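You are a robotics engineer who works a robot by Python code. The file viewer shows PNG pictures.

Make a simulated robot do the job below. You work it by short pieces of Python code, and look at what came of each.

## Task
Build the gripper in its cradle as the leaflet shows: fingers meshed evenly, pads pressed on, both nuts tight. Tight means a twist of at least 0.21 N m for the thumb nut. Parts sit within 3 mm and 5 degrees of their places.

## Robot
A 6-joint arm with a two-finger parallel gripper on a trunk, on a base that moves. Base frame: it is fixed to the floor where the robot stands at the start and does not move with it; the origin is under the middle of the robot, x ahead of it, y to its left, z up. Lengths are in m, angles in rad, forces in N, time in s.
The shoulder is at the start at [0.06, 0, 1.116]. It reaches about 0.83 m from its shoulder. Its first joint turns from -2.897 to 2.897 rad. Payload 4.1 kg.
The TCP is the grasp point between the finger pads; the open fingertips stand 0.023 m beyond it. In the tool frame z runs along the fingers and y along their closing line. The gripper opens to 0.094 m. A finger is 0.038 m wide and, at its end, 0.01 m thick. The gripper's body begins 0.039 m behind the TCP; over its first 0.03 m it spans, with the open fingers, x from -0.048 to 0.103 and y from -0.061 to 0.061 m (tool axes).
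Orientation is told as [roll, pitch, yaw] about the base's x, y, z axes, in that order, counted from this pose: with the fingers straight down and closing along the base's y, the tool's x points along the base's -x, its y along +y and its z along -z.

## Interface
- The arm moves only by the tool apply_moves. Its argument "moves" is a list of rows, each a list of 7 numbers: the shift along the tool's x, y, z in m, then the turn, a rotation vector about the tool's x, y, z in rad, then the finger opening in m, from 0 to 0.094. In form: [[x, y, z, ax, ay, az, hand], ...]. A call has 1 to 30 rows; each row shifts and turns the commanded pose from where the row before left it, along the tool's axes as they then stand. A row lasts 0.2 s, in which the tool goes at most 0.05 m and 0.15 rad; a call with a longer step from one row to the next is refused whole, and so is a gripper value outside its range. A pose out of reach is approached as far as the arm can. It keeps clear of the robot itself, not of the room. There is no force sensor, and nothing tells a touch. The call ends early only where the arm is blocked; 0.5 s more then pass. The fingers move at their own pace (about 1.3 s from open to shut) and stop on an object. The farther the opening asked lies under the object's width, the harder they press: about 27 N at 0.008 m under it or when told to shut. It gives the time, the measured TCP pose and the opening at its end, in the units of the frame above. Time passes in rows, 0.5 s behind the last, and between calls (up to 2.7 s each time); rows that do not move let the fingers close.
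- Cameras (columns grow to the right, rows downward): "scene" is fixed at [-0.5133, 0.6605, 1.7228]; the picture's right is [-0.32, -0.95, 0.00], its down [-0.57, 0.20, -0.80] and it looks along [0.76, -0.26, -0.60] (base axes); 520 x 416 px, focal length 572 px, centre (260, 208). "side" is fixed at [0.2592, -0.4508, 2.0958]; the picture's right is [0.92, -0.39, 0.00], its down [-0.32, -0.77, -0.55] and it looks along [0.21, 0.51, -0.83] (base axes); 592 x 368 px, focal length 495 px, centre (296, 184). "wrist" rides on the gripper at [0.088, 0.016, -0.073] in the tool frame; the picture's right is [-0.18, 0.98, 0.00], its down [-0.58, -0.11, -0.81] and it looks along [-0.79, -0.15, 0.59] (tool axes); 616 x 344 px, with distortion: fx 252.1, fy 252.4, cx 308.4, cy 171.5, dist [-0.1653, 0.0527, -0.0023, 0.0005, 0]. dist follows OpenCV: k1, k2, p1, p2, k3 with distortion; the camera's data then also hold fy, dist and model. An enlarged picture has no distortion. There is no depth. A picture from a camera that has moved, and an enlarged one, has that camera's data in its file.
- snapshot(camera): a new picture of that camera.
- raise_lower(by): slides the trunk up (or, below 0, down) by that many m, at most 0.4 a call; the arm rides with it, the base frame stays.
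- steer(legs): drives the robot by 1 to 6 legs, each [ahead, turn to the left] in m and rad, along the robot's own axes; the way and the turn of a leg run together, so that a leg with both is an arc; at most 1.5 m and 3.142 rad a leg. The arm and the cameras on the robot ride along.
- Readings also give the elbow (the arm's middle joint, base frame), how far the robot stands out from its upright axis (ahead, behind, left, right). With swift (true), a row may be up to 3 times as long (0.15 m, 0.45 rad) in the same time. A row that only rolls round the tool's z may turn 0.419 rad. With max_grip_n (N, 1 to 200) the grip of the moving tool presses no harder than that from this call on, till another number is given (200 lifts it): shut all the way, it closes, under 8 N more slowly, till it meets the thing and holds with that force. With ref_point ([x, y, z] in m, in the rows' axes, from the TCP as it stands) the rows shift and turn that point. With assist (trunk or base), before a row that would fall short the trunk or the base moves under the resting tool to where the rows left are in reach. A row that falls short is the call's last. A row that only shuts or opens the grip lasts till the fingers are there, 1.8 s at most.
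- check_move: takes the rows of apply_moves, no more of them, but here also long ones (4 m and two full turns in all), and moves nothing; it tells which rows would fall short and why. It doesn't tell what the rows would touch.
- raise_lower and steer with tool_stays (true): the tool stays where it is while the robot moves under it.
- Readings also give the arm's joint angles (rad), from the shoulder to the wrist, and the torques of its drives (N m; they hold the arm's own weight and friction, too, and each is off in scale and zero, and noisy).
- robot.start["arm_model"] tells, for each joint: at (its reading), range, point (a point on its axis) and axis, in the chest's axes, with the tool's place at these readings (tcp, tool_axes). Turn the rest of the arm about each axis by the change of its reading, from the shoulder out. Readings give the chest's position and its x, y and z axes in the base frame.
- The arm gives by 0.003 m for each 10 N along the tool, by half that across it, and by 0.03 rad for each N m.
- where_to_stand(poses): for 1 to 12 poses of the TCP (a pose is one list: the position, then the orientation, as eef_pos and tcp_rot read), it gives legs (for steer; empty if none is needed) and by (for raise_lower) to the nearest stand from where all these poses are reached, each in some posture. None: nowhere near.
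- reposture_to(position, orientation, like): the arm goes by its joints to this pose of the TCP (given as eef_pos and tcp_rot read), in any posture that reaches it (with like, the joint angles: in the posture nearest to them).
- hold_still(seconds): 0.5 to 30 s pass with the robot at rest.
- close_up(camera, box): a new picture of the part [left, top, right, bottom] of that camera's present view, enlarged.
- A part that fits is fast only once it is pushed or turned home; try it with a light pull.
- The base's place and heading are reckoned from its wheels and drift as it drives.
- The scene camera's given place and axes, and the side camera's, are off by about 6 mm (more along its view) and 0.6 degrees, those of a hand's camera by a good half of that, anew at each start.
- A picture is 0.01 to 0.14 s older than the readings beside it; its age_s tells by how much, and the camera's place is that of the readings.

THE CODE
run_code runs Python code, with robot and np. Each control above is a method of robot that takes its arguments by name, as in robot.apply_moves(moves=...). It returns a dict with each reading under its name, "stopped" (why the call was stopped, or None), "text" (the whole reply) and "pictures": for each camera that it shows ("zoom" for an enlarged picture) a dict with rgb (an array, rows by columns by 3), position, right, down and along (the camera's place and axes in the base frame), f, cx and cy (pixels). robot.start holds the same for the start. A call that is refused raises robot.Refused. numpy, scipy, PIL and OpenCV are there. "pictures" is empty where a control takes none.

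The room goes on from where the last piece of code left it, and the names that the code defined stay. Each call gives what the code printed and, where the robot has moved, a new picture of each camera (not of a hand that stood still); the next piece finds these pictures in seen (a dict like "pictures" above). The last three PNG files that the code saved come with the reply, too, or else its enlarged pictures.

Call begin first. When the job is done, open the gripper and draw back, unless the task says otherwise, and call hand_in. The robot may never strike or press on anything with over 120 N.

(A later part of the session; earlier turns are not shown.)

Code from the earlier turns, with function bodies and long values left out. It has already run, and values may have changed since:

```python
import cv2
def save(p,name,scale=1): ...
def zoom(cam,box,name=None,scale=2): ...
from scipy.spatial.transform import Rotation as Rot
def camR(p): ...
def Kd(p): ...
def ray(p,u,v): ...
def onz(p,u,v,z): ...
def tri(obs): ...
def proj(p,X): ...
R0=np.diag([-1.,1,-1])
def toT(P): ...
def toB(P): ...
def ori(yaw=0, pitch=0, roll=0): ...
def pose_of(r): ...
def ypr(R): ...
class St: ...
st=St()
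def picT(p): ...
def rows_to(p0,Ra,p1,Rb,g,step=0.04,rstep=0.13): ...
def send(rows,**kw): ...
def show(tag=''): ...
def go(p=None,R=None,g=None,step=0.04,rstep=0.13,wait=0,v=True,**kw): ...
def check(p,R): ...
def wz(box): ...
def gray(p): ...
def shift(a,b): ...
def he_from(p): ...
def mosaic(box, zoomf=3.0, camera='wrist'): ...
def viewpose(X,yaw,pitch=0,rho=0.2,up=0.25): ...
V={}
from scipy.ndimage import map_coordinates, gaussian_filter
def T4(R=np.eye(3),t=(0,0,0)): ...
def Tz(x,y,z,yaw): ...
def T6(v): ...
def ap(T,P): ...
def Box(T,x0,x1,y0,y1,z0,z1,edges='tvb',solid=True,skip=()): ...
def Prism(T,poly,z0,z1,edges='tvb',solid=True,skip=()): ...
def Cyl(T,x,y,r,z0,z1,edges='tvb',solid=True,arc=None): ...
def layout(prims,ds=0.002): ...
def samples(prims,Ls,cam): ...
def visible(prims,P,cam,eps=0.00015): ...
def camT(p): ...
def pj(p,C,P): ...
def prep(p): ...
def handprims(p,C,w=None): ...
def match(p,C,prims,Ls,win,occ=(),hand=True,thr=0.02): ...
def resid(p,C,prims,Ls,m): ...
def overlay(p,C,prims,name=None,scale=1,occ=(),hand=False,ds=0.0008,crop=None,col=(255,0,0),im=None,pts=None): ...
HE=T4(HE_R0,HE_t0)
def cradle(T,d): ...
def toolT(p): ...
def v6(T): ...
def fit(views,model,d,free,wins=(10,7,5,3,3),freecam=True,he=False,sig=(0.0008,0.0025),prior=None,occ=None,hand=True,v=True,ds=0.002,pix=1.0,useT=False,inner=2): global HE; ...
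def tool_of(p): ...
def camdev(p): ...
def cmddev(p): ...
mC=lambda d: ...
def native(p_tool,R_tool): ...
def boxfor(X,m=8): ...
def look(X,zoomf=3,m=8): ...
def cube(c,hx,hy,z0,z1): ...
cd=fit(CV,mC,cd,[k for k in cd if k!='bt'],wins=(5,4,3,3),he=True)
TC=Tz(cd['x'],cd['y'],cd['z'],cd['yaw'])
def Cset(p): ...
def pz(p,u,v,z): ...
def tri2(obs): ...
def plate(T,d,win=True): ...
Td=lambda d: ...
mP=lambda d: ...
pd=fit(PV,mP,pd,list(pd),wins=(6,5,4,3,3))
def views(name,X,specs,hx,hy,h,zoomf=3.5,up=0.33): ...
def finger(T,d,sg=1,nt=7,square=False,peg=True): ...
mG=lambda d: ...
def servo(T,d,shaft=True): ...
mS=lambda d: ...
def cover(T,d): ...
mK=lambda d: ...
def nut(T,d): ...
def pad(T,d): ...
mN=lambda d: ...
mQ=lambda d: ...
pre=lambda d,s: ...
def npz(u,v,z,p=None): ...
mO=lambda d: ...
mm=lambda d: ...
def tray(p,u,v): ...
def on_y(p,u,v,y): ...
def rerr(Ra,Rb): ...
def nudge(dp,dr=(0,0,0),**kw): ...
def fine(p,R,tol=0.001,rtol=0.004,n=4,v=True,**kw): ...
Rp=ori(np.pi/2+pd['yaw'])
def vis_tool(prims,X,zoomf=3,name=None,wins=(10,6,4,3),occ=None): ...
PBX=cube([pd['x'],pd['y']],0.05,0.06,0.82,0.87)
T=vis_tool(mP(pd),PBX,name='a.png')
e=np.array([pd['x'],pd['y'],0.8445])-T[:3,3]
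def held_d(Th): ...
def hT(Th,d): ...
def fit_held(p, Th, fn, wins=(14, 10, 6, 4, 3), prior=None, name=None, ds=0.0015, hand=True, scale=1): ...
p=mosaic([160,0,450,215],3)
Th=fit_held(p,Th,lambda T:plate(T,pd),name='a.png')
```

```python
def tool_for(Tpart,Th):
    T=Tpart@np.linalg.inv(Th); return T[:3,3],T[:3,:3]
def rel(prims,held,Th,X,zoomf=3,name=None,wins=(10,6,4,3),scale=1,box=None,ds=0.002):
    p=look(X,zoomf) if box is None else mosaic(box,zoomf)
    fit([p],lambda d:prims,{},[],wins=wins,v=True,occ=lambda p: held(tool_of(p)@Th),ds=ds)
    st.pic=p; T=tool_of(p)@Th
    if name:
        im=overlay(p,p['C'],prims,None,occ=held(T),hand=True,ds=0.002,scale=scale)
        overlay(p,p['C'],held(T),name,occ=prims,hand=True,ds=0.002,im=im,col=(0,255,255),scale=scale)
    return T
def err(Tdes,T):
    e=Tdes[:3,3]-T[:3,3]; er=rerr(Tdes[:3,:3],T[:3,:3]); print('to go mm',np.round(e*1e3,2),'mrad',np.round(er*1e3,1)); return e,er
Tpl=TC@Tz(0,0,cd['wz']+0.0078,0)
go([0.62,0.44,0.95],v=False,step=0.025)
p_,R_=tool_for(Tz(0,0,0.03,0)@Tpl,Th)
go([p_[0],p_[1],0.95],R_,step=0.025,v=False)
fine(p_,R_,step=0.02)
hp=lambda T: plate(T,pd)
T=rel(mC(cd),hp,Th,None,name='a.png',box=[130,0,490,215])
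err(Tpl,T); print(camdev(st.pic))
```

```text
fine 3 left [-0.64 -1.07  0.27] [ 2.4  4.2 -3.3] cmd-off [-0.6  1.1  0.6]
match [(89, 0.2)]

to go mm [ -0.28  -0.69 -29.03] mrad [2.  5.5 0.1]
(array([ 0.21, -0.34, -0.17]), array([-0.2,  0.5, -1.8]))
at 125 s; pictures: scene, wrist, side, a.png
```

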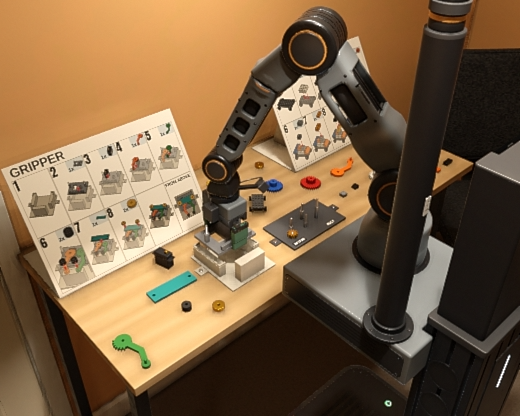

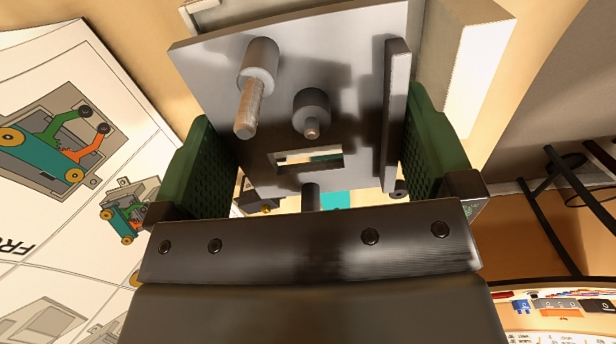

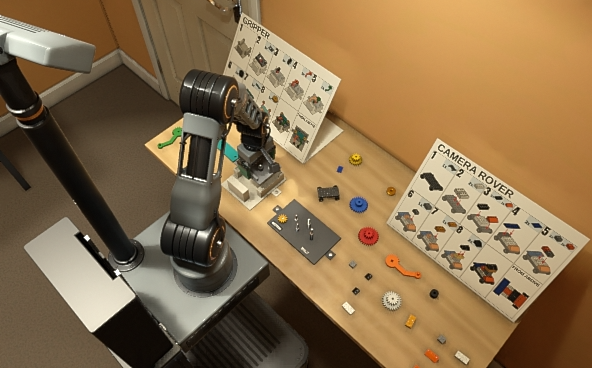

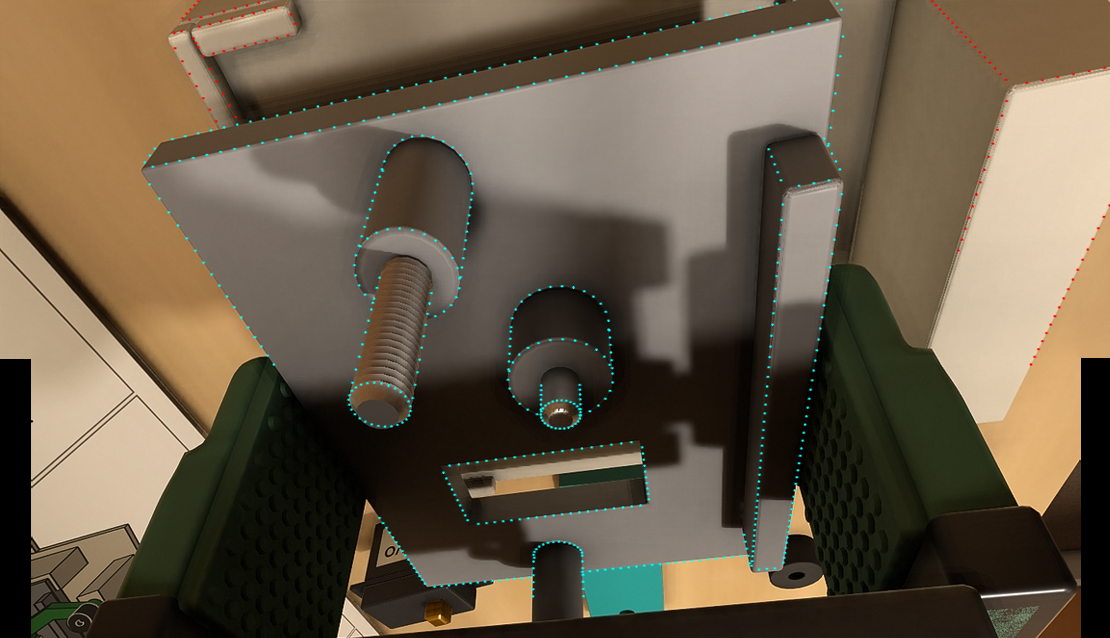

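```python
e,er=err(Tpl,T)
nudge(e+[0,0,0.0075],er*0.6,step=0.01); show()
p=mosaic([130,0,560,215],3)
Th=fit_held(p,Th,hp,wins=(6,4,3))
fit([p],mC,cd,[],wins=(10,6,4,3),occ=lambda p: hp(tool_of(p)@Th)); T=tool_of(p)@Th
im=overlay(p,p['C'],mC(cd),None,occ=hp(T),hand=True,ds=0.002); overlay(p,p['C'],hp(T),'a.png',occ=mC(cd),hand=True,ds=0.002,im=im,col=(0,255,255))
e,er=err(Tpl,T); print(camdev(p))
```

```text
to go mm [ -0.28  -0.69 -29.03] mrad [2.  5.5 0.1]
 t 125.9 pos [0.5957 0.1696 0.8857] ypr [ 1.57  -0.001 -0.005] err mm [ 2.79 -0.38 -1.48] mrad [-4.2 -3.2 -6.5] w 0.0883 
    q [-0.471  0.583  0.     2.142 -0.003  0.41  -1.096] tau [  0.47 -15.41   0.44  -3.76  -0.11   0.     0.09] chest z 1.1157
match [(691, 0.49)]
hx=0.08(0.03) hy=0.13(0.04) hz=-0.21(0.05) ha=0.89(0.83) hb=-1.62(0.98) hc=-0.22(0.61)
in hand [ 0.0446  0.1395 15.9942] ypr [-1.5708 -0.0008 -0.0015]
match [(98, 0.51)]

to go mm [-0.45 -1.06 -6.96] mrad [ 0.5  9.3 -5.5]
(array([-0.21, -0.13, -0.49]), array([-0.3, -2.4,  6. ]))
at 126 s; pictures: scene, wrist, side, a.png
```

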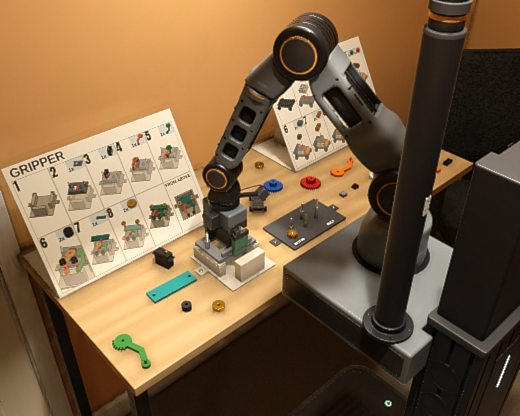

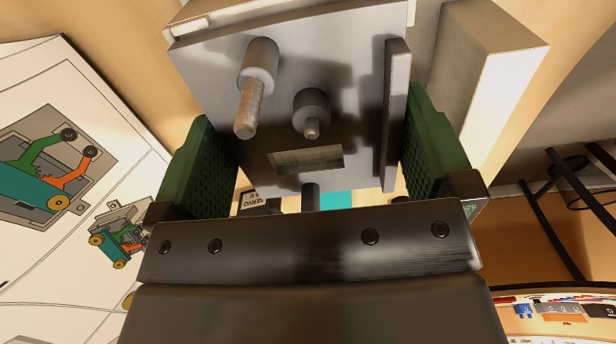

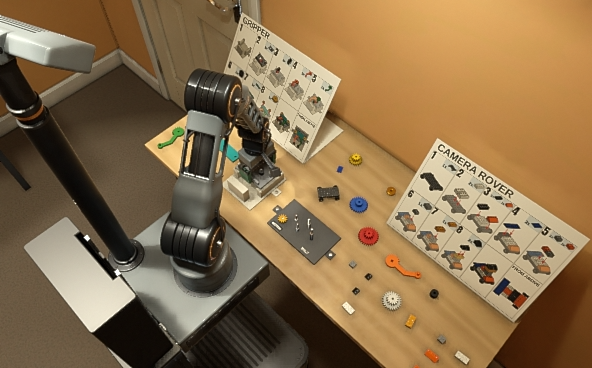

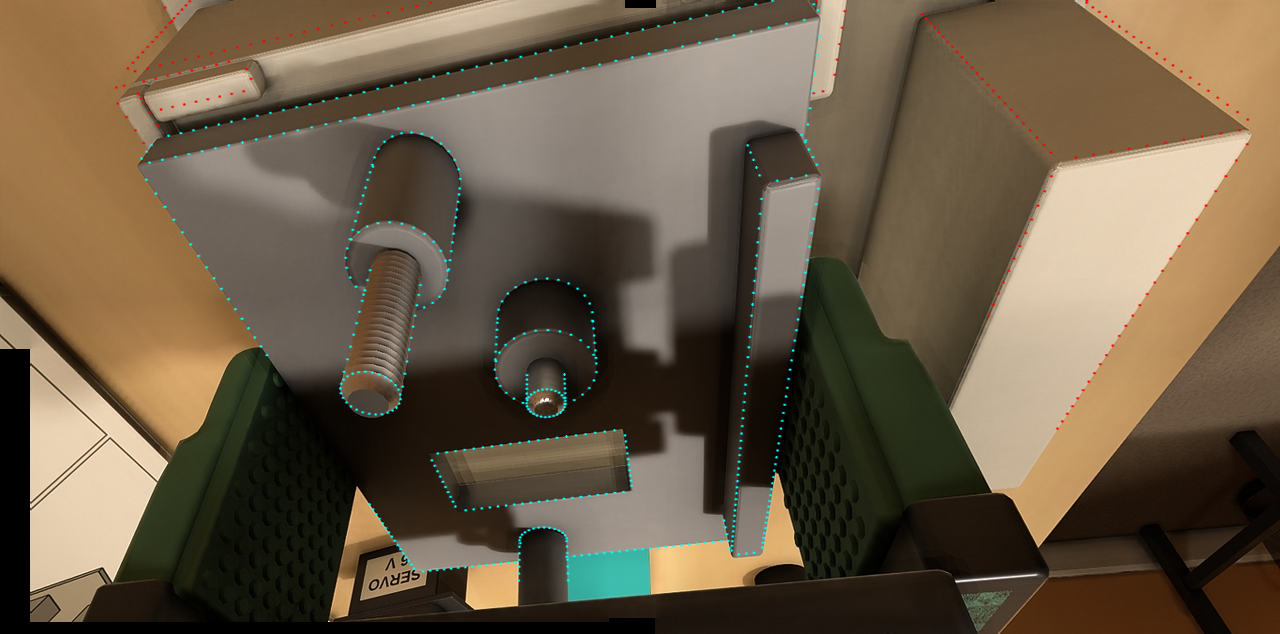

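```python
def grads(p):
    if 'gr' not in p:
        sm=[gaussian_filter(s,1.2) for s in prep(p)]
        gx=[cv2.Sobel(s,cv2.CV_32F,1,0)/8 for s in sm]; gy=[cv2.Sobel(s,cv2.CV_32F,0,1)/8 for s in sm]
        p['gr']=(sum(a*a for a in gx),sum(a*b for a,b in zip(gx,gy)),sum(b*b for b in gy))
    return p['gr']
def coarse(p,prims,occ=(),rng=0.002,stp=0.0004,C=None,hand=True,sig=0.0015):
    # best shift of the model (world axes) by edge strength
    C=p['C'] if C is None else C
    P,D,I=samples(prims,layout(prims,0.002),C[:3,3]); ok=visible(list(prims)+list(occ)+(handprims(p,C) if hand else []),P,C[:3,3])&(((P-C[:3,3])@C[:3,2])>0.02)
    u=pj(p,C,P); H,W=p['rgb'].shape[:2]; ok&=(u[:,0]>10)&(u[:,0]<W-10)&(u[:,1]>5)&(u[:,1]<H-10)
    P=P[ok];D=D[ok]; t=pj(p,C,P+D*1e-4)-u[ok]; t/=np.linalg.norm(t,axis=1)[:,None]; n=np.c_[-t[:,1],t[:,0]]
    rng=np.broadcast_to(rng,3)
    g=np.stack(np.meshgrid(*[np.arange(-np.round(r/stp),np.round(r/stp)+1)*stp for r in rng]),-1).reshape(-1,3)
    xx,xy,yy=grads(p); sc=[]
    for i in range(0,len(g),500):
        U=pj(p,C,P[None]+g[i:i+500,None]); x=np.clip(np.round(U[...,0]).astype(int),0,W-1); y=np.clip(np.round(U[...,1]).astype(int),0,H-1)
        G=np.sqrt(np.maximum(xx[y,x]*n[:,0]**2+2*xy[y,x]*n[:,0]*n[:,1]+yy[y,x]*n[:,1]**2,0))
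        sc.append(np.minimum(G,0.04).mean(1))
    sc=np.concatenate(sc)*(1-0.03*np.sum((g/sig)**2,1))
    return g[sc.argmax()]
def locate(p,prims,occ=None,ds=0.002,v=True,rng=0.002,wins=(6,4,3,3)):
    p['C']=toolT(p)@HE
    g=coarse(p,prims,occ(p) if occ else (),rng=rng); p['C'][:3,3]-=g
    fit([p],lambda d:prims,{},[],wins=wins,v=False,occ=occ,ds=ds)
    m=match(p,p['C'],prims,layout(prims,ds),3,occ=occ(p) if occ else ()); r=resid(p,p['C'],prims,layout(prims,ds),m)/m['w']
    if v: print('loc: vis',m['nvis'],'inl',int((abs(r)<1.2).sum()),'med',round(float(np.median(abs(r))),2),'dev',*camdev(p))
    return tool_of(p)
def draw(p,prims,held,name,scale=1,ds=0.002):
    im=overlay(p,p['C'],prims,None,occ=held,hand=True,ds=ds,scale=scale); overlay(p,p['C'],held,name,occ=prims,hand=True,ds=ds,im=im,col=(0,255,255),scale=scale)
T=locate(p,mC(cd),occ=lambda p: hp(tool_of(p)@Th))@Th; draw(p,mC(cd),hp(T),'a.png'); e,er=err(Tpl,T)
```

```text
loc: vis 177 inl 150 med 0.25 dev [ 0.17 -1.33 -0.15] [-1.7 -2.2  2.3]
to go mm [-0.82  0.17 -7.3 ] mrad [ 1.9  9.  -1.8]
at 126 s; pictures: a.png
```

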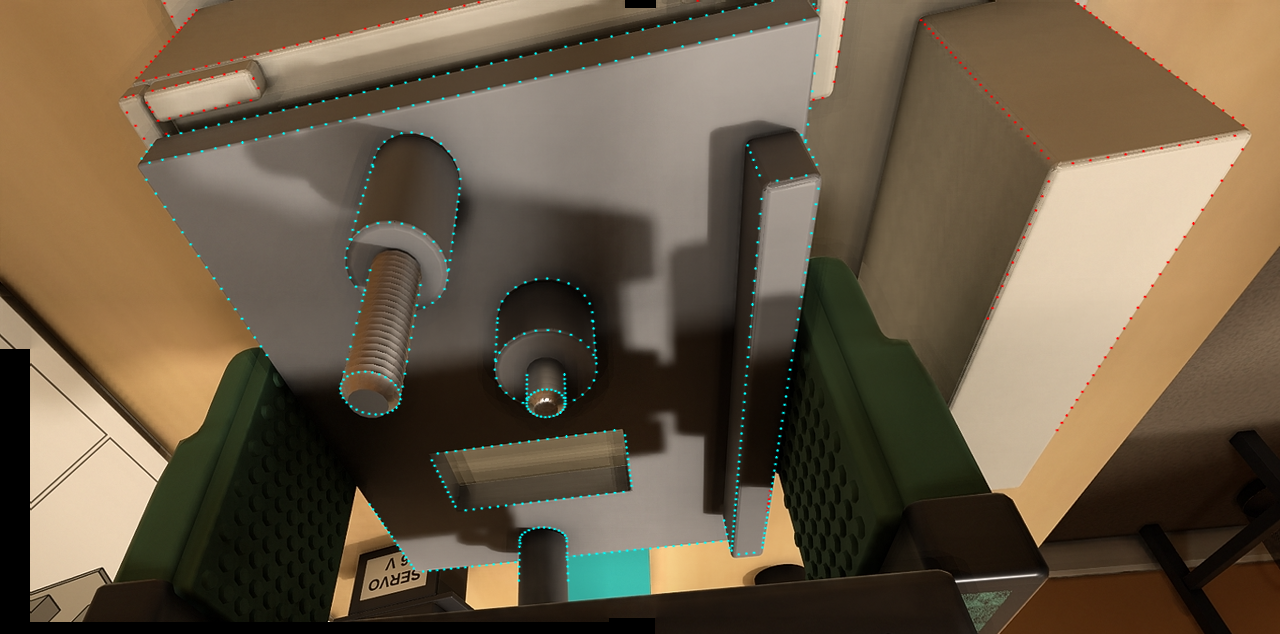

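```python
def meas(prims,held,Th,box,zoomf=3,name=None,refit=False,**kw):
    p=mosaic(box,zoomf); st.pic=p
    if refit: Th=fit_held(p,Th,held,wins=(6,4,3))
    T=locate(p,prims,occ=lambda p: held(tool_of(p)@Th),**kw)@Th
    if name: draw(p,prims,held(T),name)
    return (T,Th) if refit else T
BX=[130,0,560,115]
nudge([e[0],e[1],-0.001],er*0.5); T=meas(mC(cd),hp,Th,BX); e,er=err(Tpl,T)
if max(abs(e[:2]))<0.0008:
    nudge([e[0],e[1],-0.003]); T=meas(mC(cd),hp,Th,BX,name='a.png'); e,er=err(Tpl,T); show()
```

```text
loc: vis 165 inl 133 med 0.25 dev [-0.25  0.18 -1.01] [-0.5 -1.8  2.2]
to go mm [ 0.04  0.89 -7.08] mrad [ 2.1 -2.3 -2.3]
at 126 s; pictures: scene, wrist, side, 387_zoom.png, 388_zoom.png, 389_zoom.png
```

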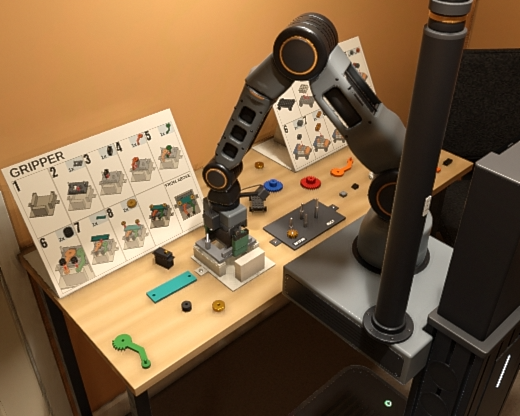

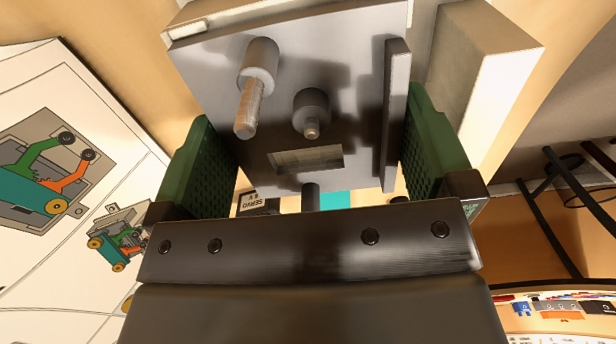

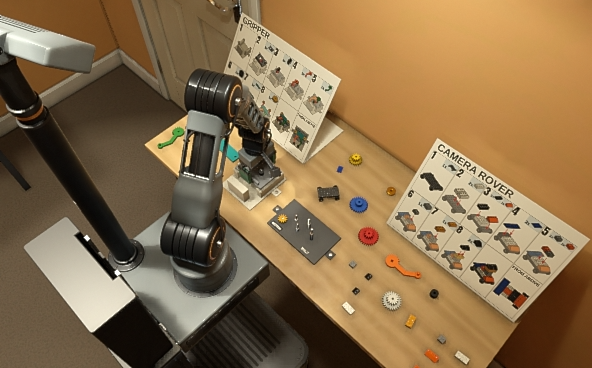

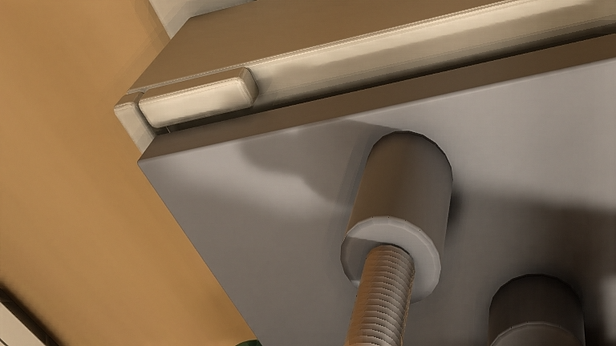

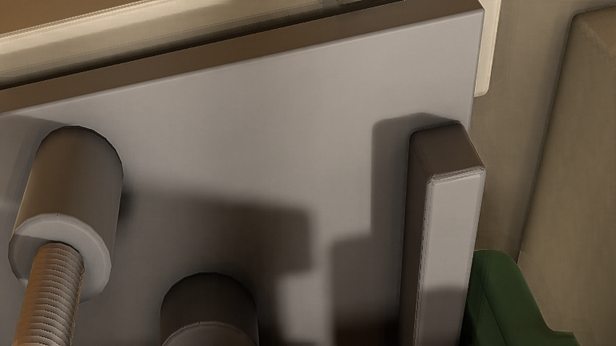

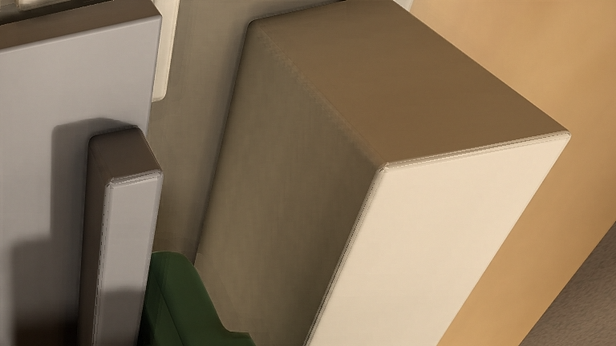

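```python
for k in range(6):
    ok=max(abs(e[:2]))<0.0007
    dz=max(e[2]-0.0003,-0.0028) if (ok or e[2]>-0.004) else 0
    nudge([e[0]*0.8,e[1]*0.8,dz]); T=meas(mC(cd),hp,Th,BX,name='a.png'); e,er=err(Tpl,T); show()
    if e[2]>-0.0007: break
```

```text
loc: vis 162 inl 136 med 0.25 dev [ 0.3  -0.3  -0.56] [-1.4 -1.8  1.7]
to go mm [ 0.61  0.15 -6.61] mrad [ 1.9 -2.9 -1.9]
 t 126.6 pos [0.5937 0.1695 0.8861] ypr [ 1.57  -0.001  0.006] err mm [ 1.57 -1.38 -0.08] mrad [-5.2  3.3 -5.6] w 0.0883 
    q [-0.471  0.586  0.     2.138  0.009  0.422 -1.107] tau [  0.51 -14.36   0.23  -3.77  -0.15   0.02   0.09] chest z 1.1157
loc: vis 163 inl 136 med 0.25 dev [ 0.67 -0.02 -0.72] [-1.5 -2.4  1. ]
to go mm [ 0.03  0.1  -5.85] mrad [-7.7  0.7 -3.9]
 t 127.1 pos [0.5931 0.1689 0.8856] ypr [ 1.574 -0.012  0.002] err mm [ 0.53 -2.02  2.22] mrad [ 5.8 -0.7 -1.6] w 0.0883 
    q [-0.468  0.59   0.     2.14   0.024  0.412 -1.127] tau [  2.06 -13.22   0.33  -3.21  -0.16   0.21   0.08] chest z 1.1158
loc: vis 167 inl 138 med 0.5 dev [ 0.13 -0.63 -0.36] [-1.1 -1.9  2.2]
to go mm [-0.2   0.11 -4.6 ] mrad [-13.3   1.   -3.7]
 t 127.7 pos [0.5934 0.1694 0.8836] ypr [ 1.574 -0.016  0.002] err mm [ 0.84 -1.59  3.02] mrad [ 9.8 -0.7 -1.6] w 0.0887 
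    q [-0.464  0.593  0.     2.138  0.038  0.407 -1.145] tau [  0.17 -11.37   0.21  -3.16  -0.26  -0.13   0.18] chest z 1.116
loc: vis 171 inl 124 med 0.5 dev [-0.27  0.11 -0.75] [-0.9 -1.2  2.7]
to go mm [-0.1  -0.18 -3.91] mrad [-12.4   0.3  -2.5]
 t 128.2 pos [0.5941 0.1683 0.8835] ypr [ 1.572 -0.015  0.002] err mm [ 1.69 -2.85  5.72] mrad [ 8.8 -0.7 -3.6] w 0.0886 
    q [-0.466  0.597  0.     2.136  0.037  0.407 -1.14 ] tau [-0.24 -8.9   0.36 -0.7   0.09  0.07  0.04] chest z 1.1162
loc: vis 171 inl 124 med 0.5 dev [-0.29  0.1  -0.74] [-1.  -1.2  2.6]
to go mm [-0.09 -0.19 -3.9 ] mrad [-12.1   0.2  -2.5]
 t 128.5 pos [0.5941 0.1683 0.8835] ypr [ 1.572 -0.015  0.002] err mm [ 1.77 -2.7   8.52] mrad [ 8.8 -0.7 -3.6] w 0.0886 
    q [-0.466  0.599  0.     2.133  0.035  0.408 -1.138] tau [ 0.62 -5.83  0.4  -1.62 -0.14 -0.37  0.05] chest z 1.1164
loc: vis 171 inl 129 med 0.5 dev [-0.21  0.47 -0.98] [-0.8 -1.5  1.8]
to go mm [-0.13 -0.21 -3.85] mrad [-10.6   0.1  -2.6]
 t 129.0 pos [0.5942 0.1684 0.8834] ypr [ 1.572 -0.013  0.003] err mm [ 1.88 -2.46 11.22] mrad [ 6.8  0.3 -3.6] w 0.0886 
    q [-0.466  0.599  0.     2.133  0.033  0.408 -1.134] tau [ 0.4  -3.    0.56  0.09 -0.32 -0.2   0.2 ] chest z 1.1164
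at 129 s; pictures: scene, wrist, side, a.png
```

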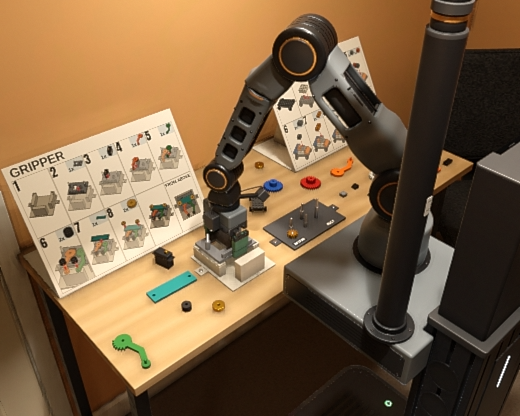

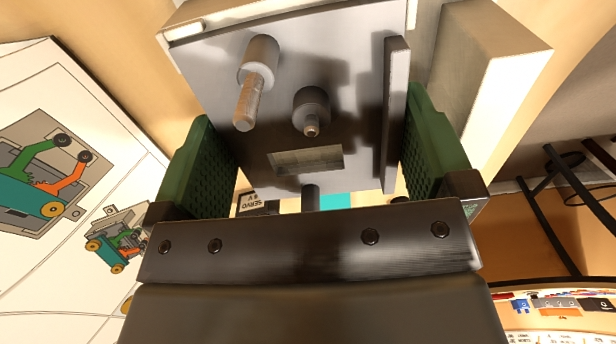

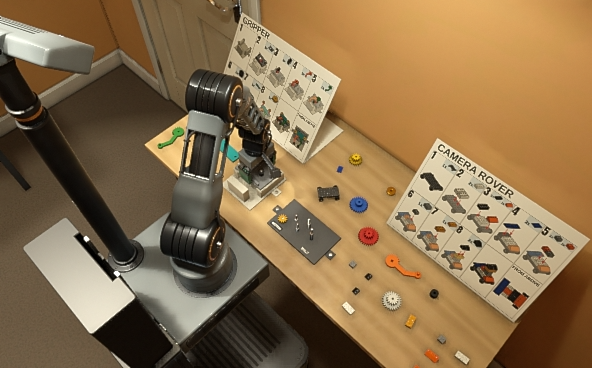

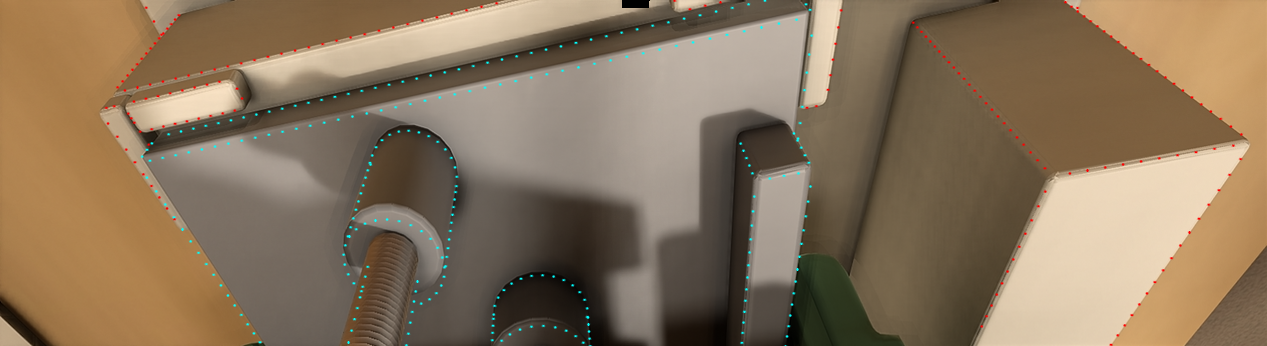

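```python
nudge([0,0,0.0105],step=0.005); show()
T,Th2=meas(mC(cd),hp,Th,[130,0,560,215],refit=True)
Th2=fit_held(st.pic,Th2,hp,wins=(12,8,6,4,3),prior=dict(ha=0.1,hb=0.1))
p=st.pic; T=locate(p,mC(cd),occ=lambda p: hp(tool_of(p)@Th2))@Th2; draw(p,mC(cd),hp(T),'a.png'); e,er=err(Tpl,T)
zoom('scene',[185,215,285,295],'b.png'); zoom('side',[215,140,295,215],'c.png')
```

```text
t 129.8 pos [0.594  0.1683 0.8836] ypr [ 1.57  -0.01   0.004] err mm [ 1.75 -2.51  0.92] mrad [ 3.8  1.3 -5.6] w 0.0885 
    q [-0.468  0.593  0.     2.138  0.026  0.408 -1.126] tau [  0.45 -13.69   0.11  -3.12  -0.23   0.29   0.11] chest z 1.1158
match [(673, 0.65)]
hx=-0.03(0.03) hy=-0.24(0.04) hz=0.22(0.06) ha=27.04(1.08) hb=3.20(1.24) hc=-0.58(0.70)
in hand [ 0.288   0.1729 15.769 ] ypr [-1.5713  0.0024  0.0255]
loc: vis 184 inl 144 med 0.5 dev [-0.11  0.28 -0.49] [-0.7 -1.8  2.2]
match [(692, 0.48)]
hx=0.04(0.03) hy=0.10(0.03) hz=-0.24(0.05) ha=5.21(0.84) hb=-3.55(1.04) hc=0.29(0.63)
in hand [ 0.1798  0.1352 16.0099] ypr [-1.5711 -0.0012  0.0308]
loc: vis 187 inl 147 med 0.5 dev [-0.12  0.28 -0.5 ] [-0.7 -1.9  2.2]
to go mm [-0.06 -0.05 -3.86] mrad [-39.7   0.1  -1.2]
at 130 s; pictures: scene, wrist, side, a.png, b.png, c.png
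```

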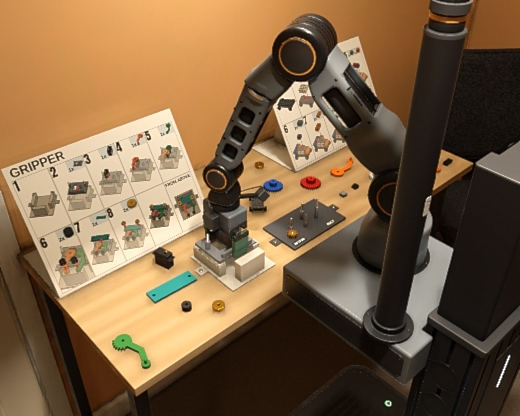

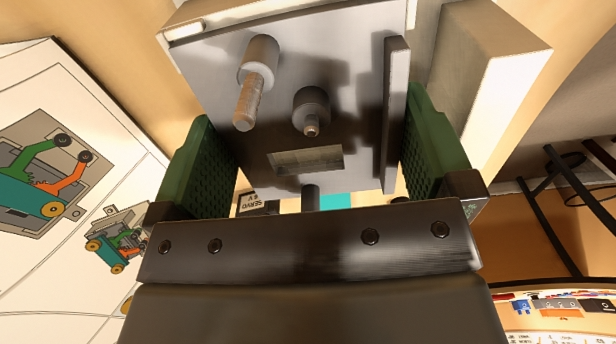

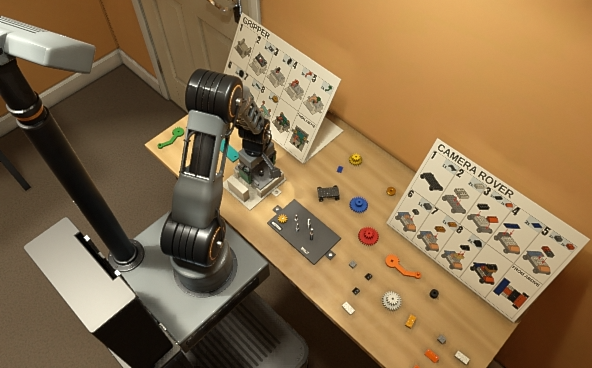

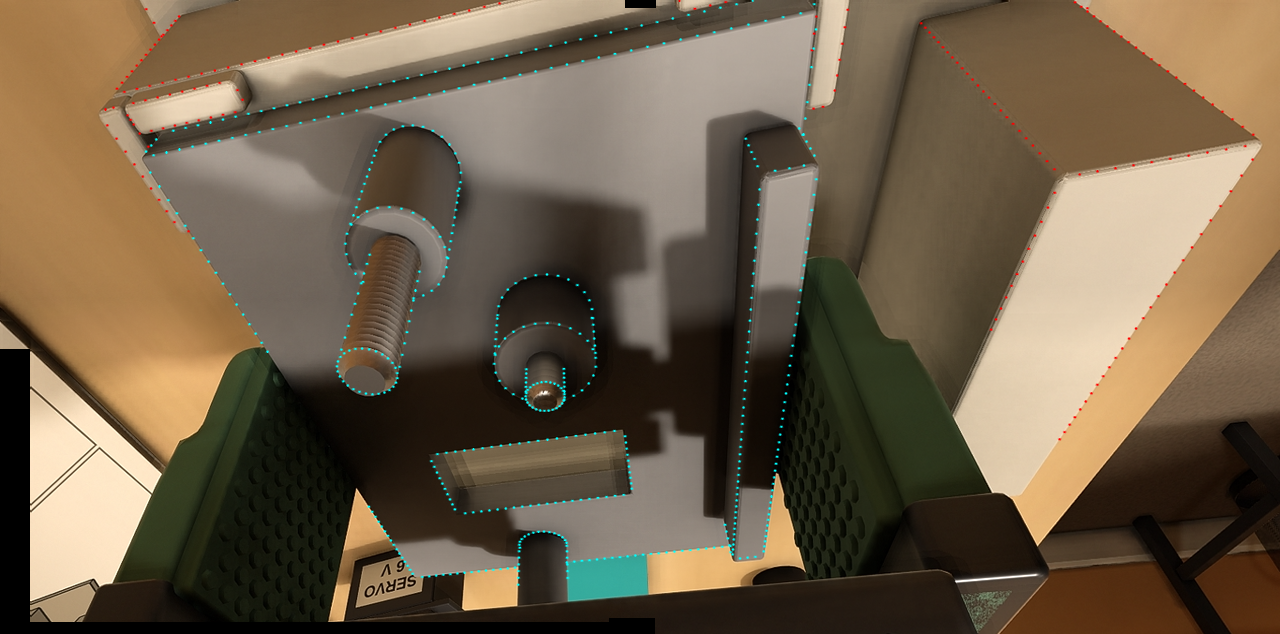

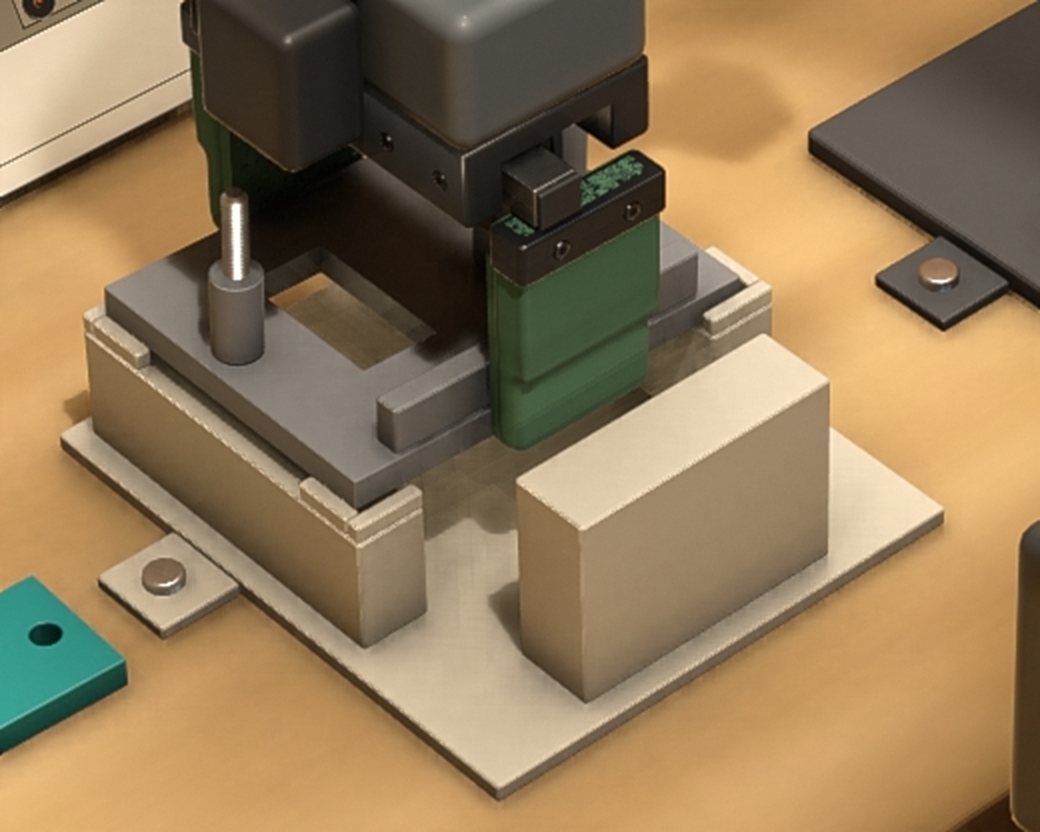

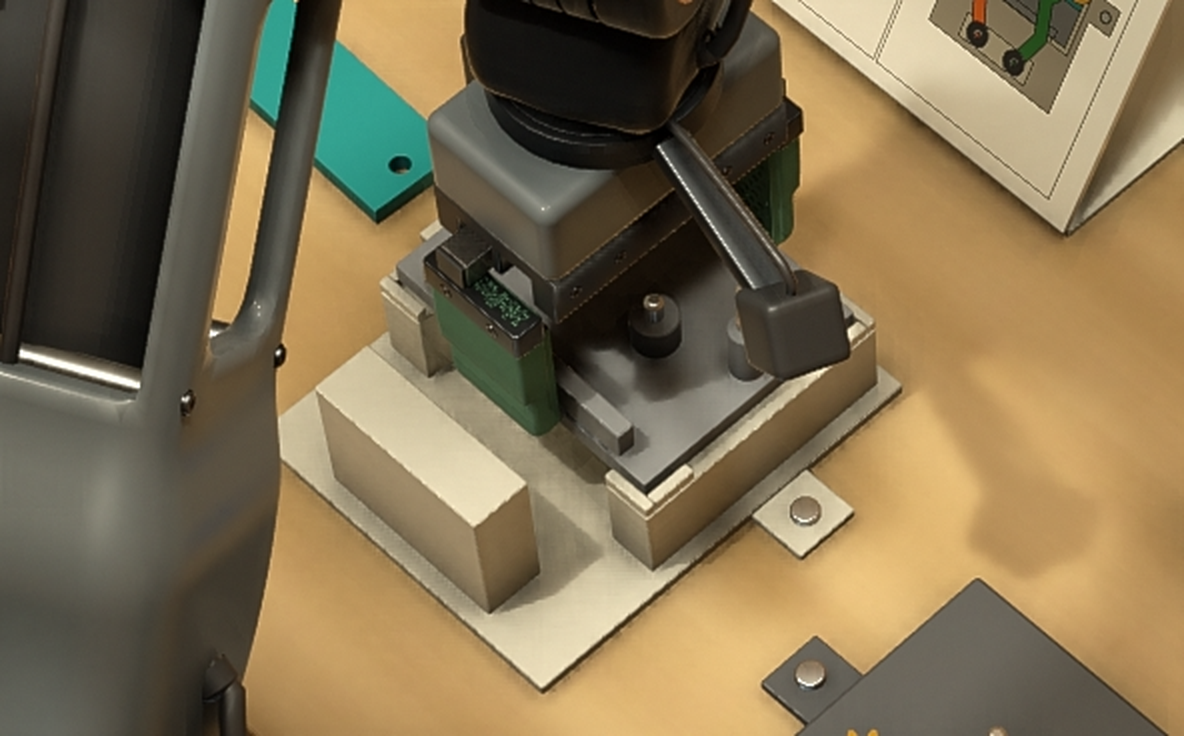

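```python
Th=Th2
nudge([0,0,0.0025]); show()
nudge([0,-0.0012,0]); show()
T=meas(mC(cd),hp,Th,BX); e,er=err(Tpl,T)
```

```text
t 130.3 pos [0.5936 0.1682 0.8849] ypr [1.571 0.    0.006] err mm [ 1.35 -2.67 -0.28] mrad [-6.2  3.3 -4.6] w 0.0885 
    q [-0.469  0.588  0.     2.138  0.007  0.421 -1.108] tau [  0.25 -14.9    0.4   -4.01  -0.11   0.17   0.15] chest z 1.1161
 t 131.0 pos [0.5935 0.1677 0.8849] ypr [ 1.571 -0.002  0.006] err mm [ 1.25 -1.96 -0.28] mrad [-4.2  3.3 -4.6] w 0.0885 
    q [-0.469  0.586  0.     2.142  0.007  0.417 -1.11 ] tau [  0.51 -14.19   0.35  -2.97  -0.02   0.29   0.14] chest z 1.1162
loc: vis 174 inl 140 med 0.25 dev [-0.13 -0.11 -0.53] [-0.9 -2.6  1.7]
to go mm [ 0.68  1.21 -6.03] mrad [-31.   -0.4  -3.3]
at 131 s; pictures: scene, wrist, side, 449_zoom.png, 450_zoom.png, 451_zoom.png
```

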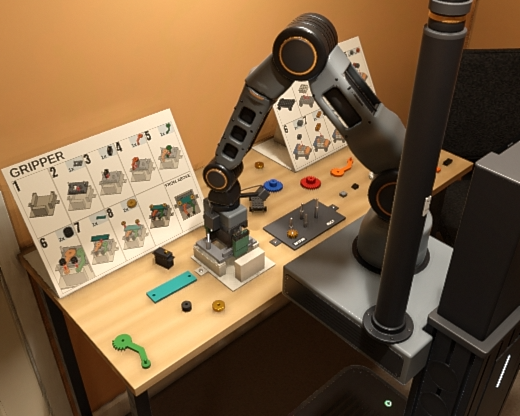

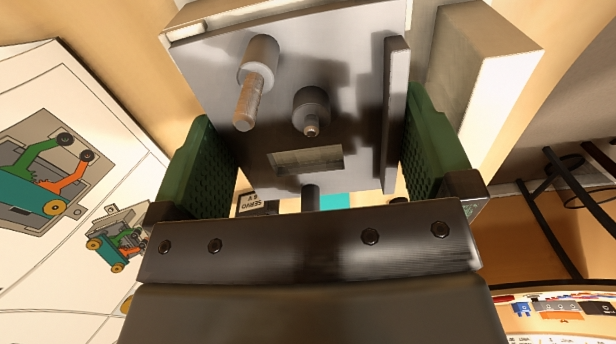

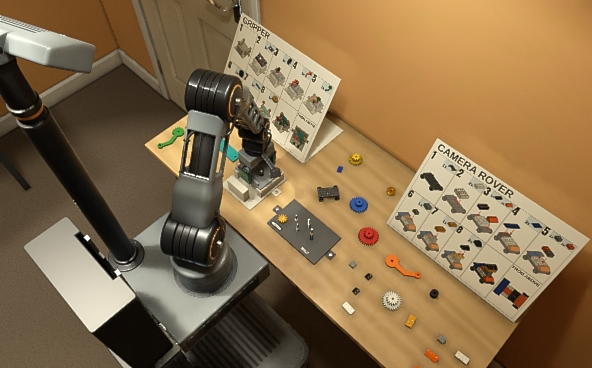

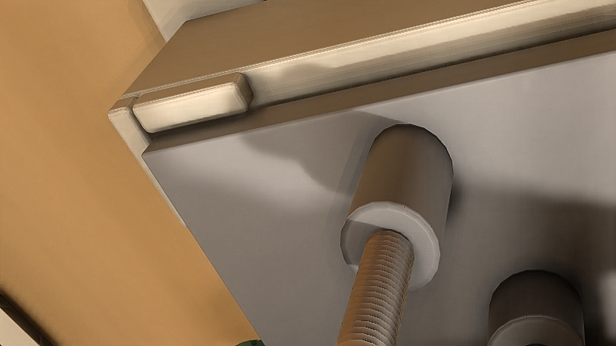

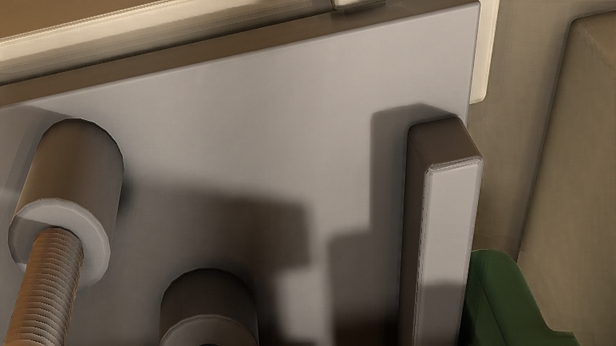

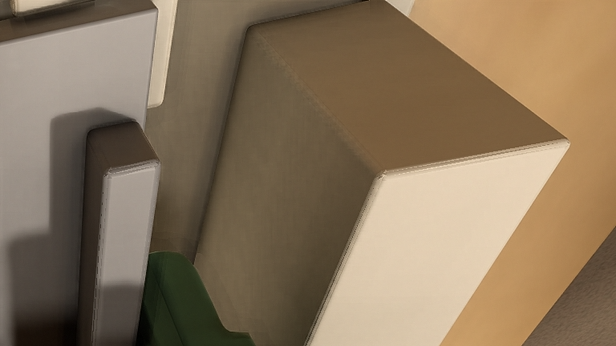

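```python
def nudge_about(dp,dr,c,**kw):
    # c: pivot relative to the TCP, table axes
    Rm=Rot.from_rotvec(dr).as_matrix(); c=np.array(c); return nudge(np.array(dp)+c-Rm@c,dr,**kw)
def lag(): return np.round((pose_of(st.r)[0]-st.p)*1e3,1)
nudge_about([0.0005,0,0],[-0.026,0,0],[0,-0.055,-0.022]); show()
T=meas(mC(cd),hp,Th,BX); e,er=err(Tpl,T)
for k in range(4):
    nudge([0,0,-0.0015]); T=meas(mC(cd),hp,Th,BX,name='a.png'); e,er=err(Tpl,T); show()
    if lag()[2]>1.5: break
zoom('scene',[185,215,285,295],'b.png')
```

```text
t 131.5 pos [0.5938 0.1685 0.8834] ypr [1.571 0.025 0.003] err mm [ 1.01 -1.65 -0.34] mrad [-5.2  0.1 -4.6] w 0.0885 
    q [-0.482  0.597  0.     2.131 -0.047  0.428 -1.045] tau [  0.61 -14.34   0.37  -3.94  -0.03   0.16   0.05] chest z 1.1162
loc: vis 180 inl 133 med 0.5 dev [-0.57 -0.35 -0.86] [-2.6 -0.5  1.7]
to go mm [ 0.65  0.9  -3.84] mrad [-4.9 -1.6 -1.8]
loc: vis 183 inl 140 med 0.5 dev [-0.21 -0.27  0.04] [-1.  -1.6  2.3]
to go mm [ 0.71  0.94 -2.44] mrad [-6.5 -0.9 -2.4]
 t 132.0 pos [0.594  0.1687 0.8811] ypr [1.571 0.025 0.003] err mm [ 1.18 -1.51 -1.14] mrad [-5.2  0.1 -4.6] w 0.0885 
    q [-0.482  0.6    0.     2.131 -0.047  0.424 -1.047] tau [  0.65 -14.59   0.5   -3.72  -0.09   0.07   0.05] chest z 1.1162
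loc: vis 186 inl 142 med 0.5 dev [-0.13 -0.23 -0.95] [-0.9 -1.4  2.2]
to go mm [ 0.7   1.07 -1.75] mrad [-3.6  1.2 -2.3]
 t 132.5 pos [0.5936 0.1691 0.8811] ypr [1.57  0.027 0.002] err mm [ 0.8  -1.13  0.36] mrad [-7.2 -0.9 -5.6] w 0.0885 
    q [-0.483  0.604  0.     2.129 -0.054  0.424 -1.04 ] tau [  1.2  -13.32   0.56  -2.53  -0.26   0.15   0.05] chest z 1.1163
loc: vis 187 inl 147 med 0.25 dev [-0.21 -0.21 -0.92] [-0.6 -1.3  1.2]
to go mm [ 0.73  1.17 -1.64] mrad [-1.8  1.  -2.1]
 t 132.9 pos [0.5937 0.1689 0.881 ] ypr [1.572 0.029 0.002] err mm [ 0.86 -1.26  1.76] mrad [-9.2 -0.9 -3.6] w 0.0885 
    q [-0.483  0.604  0.     2.129 -0.058  0.424 -1.035] tau [  1.42 -11.39   0.52  -1.87  -0.25   0.35   0.1 ] chest z 1.1163
at 133 s; pictures: scene, wrist, side, a.png, b.png
```

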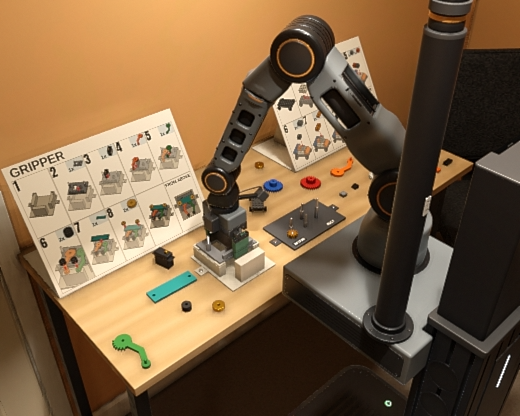

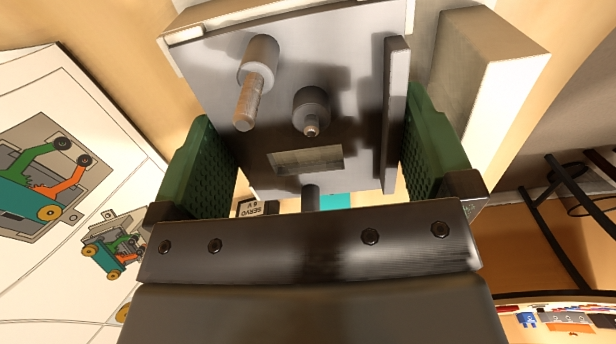

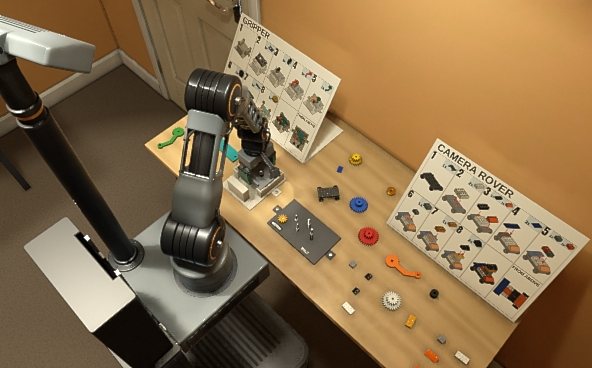

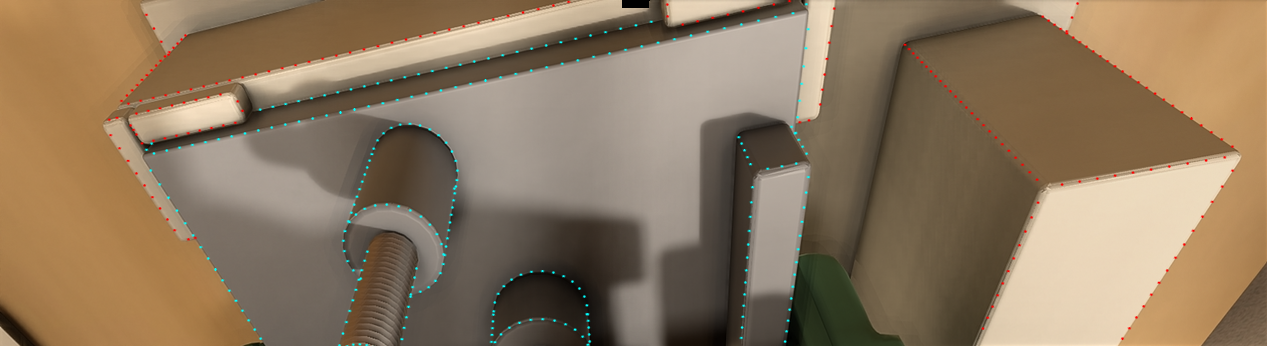

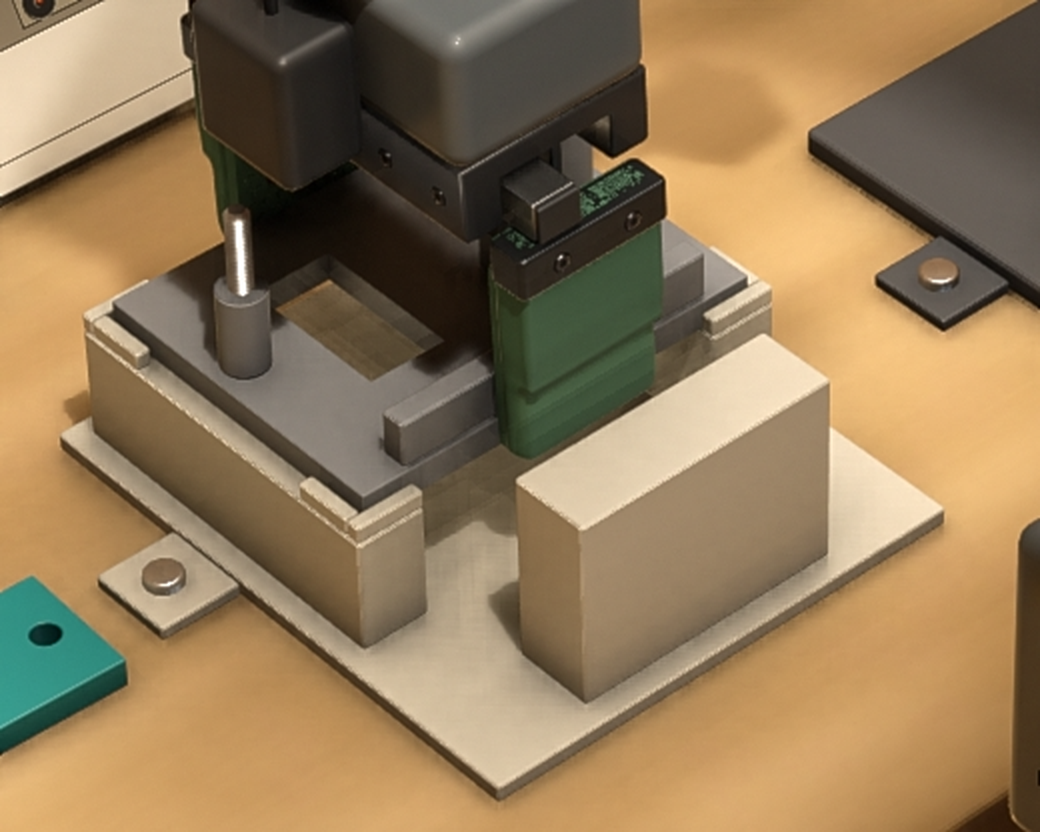

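```python
nudge([0,0,0.0015]); go(g=0.094,wait=2); nudge([0,0,0.06],step=0.015)
AX=np.array([0.585,0.169,0.862])
def views2(name,X,specs,B,zoomf=3.5,up=0.3,sv=True):
    out=[]
    for i,(yaw,pit,rho) in enumerate(specs):
        p,R=viewpose(X,yaw,pit,rho,up=up); c=check(p,R)
        if 'every' not in c: print(p,c); continue
        go(p,R,v=False); q=look(B,zoomf); V[name+str(i)]=q; out.append(q); print(name,i,p,q['rgb'].shape)
    return out
AB=cube([0.571,0.169],0.08,0.07,0.82,0.885)
AV=views2('A',AX,[(1.57,0.3,0.21),(0.6,0.0,0.2),(0,0.4,0.21),(-1.57,0.3,0.21),(-2.2,0,0.2)],AB)
pd2=dict(pd,x=0.5932,y=0.169,z=0.863,yaw=0.0)
for p in AV: locate(p,mC(cd),occ=lambda p: mP(pd2))
pd2=fit(AV,mP,pd2,['x','y','z','yaw'],freecam=False,occ=mC(cd),wins=(8,6,4))
dd={**{'c'+k:v for k,v in cd.items()},**{'p'+k:v for k,v in pd2.items()}}
mm=lambda d: mC(pre(d,'c'))+mP(pre(d,'p'))
dd=fit(AV,mm,dd,['p'+k for k in pd2],wins=(5,4,3,3))
for i in (0,2,3): overlay(AV[i],AV[i]['C'],mm(dd),'abbc'[i]+'.png',hand=True,ds=0.002,scale=1.2)
```

```text
t 134.2 pos [0.5934 0.1681 0.8799] ypr [1.571 0.025 0.009] err mm [ 0.63 -2.03 -0.84] mrad [-5.2  6.1 -4.7] w 0.0938 
    q [-0.48   0.609  0.     2.126 -0.042  0.428 -1.052] tau [  0.84 -14.49   0.52  -3.99   0.03   0.04   0.03] chest z 1.1162
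A 0 [0.5778 0.1629 0.9649] (695, 1008, 3)
A 1 [0.5566 0.1569 0.9505] (679, 1083, 3)
A 2 [0.5892 0.1762 0.965 ] (691, 899, 3)
A 3 [0.5922 0.1751 0.9649] (709, 951, 3)
A 4 [0.6077 0.1899 0.9505] (734, 1068, 3)
loc: vis 568 inl 468 med 0.5 dev [-0.04  0.13 -0.58] [-1.8 -0.9 -0.4]
loc: vis 528 inl 408 med 0.5 dev [ 0.47 -0.6  -0.6 ] [-1.1 -0.4 -1. ]
loc: vis 536 inl 442 med 0.5 dev [0.43 0.12 0.15] [-1.5 -0.7  0.7]
loc: vis 526 inl 443 med 0.25 dev [-0.87  0.68 -0.75] [2.3 0.9 0.3]
loc: vis 436 inl 361 med 0.25 dev [0.56 0.21 0.31] [ 1.5  1.  -1.7]
match [(718, 0.75), (702, 0.98), (720, 0.98), (670, 1.01), (691, 1.28)]
x=593.03(0.02) y=169.01(0.02) z=863.42(0.03) yaw=-0.92(0.39)
match [(1244, 0.27), (1199, 0.27), (1257, 0.26), (1193, 0.25), (1131, 0.26)]
px=593.25(0.03) py=168.98(0.03) pz=863.01(0.07) pyaw=-1.59(0.44) phx=44.37(0.03) phy=55.87(0.03) pt=7.81(0.16) pwx0=-16.07(0.08) pwx1=24.90(0.09) pwy0=9.47(0.06) pwy1=30.46(0.06) ppx=-5.49(0.05) ppy=-19.97(0.04) pbr=7.91(0.04) pbz=12.58(0.14) ppr=2.94(0.04) ppz=19.64(0.12) psx=7.49(0.04) psy=46.96(0.03) pqr=5.93(0.02) pqz=21.41(0.11) psr=2.95(0.02) psz=42.04(0.10) prx0=-43.30(0.05) prx1=-36.63(0.05) pry=43.66(0.07) prz=12.17(0.09)
at 145 s; pictures: scene, wrist, side, a.png, b.png, c.png
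```

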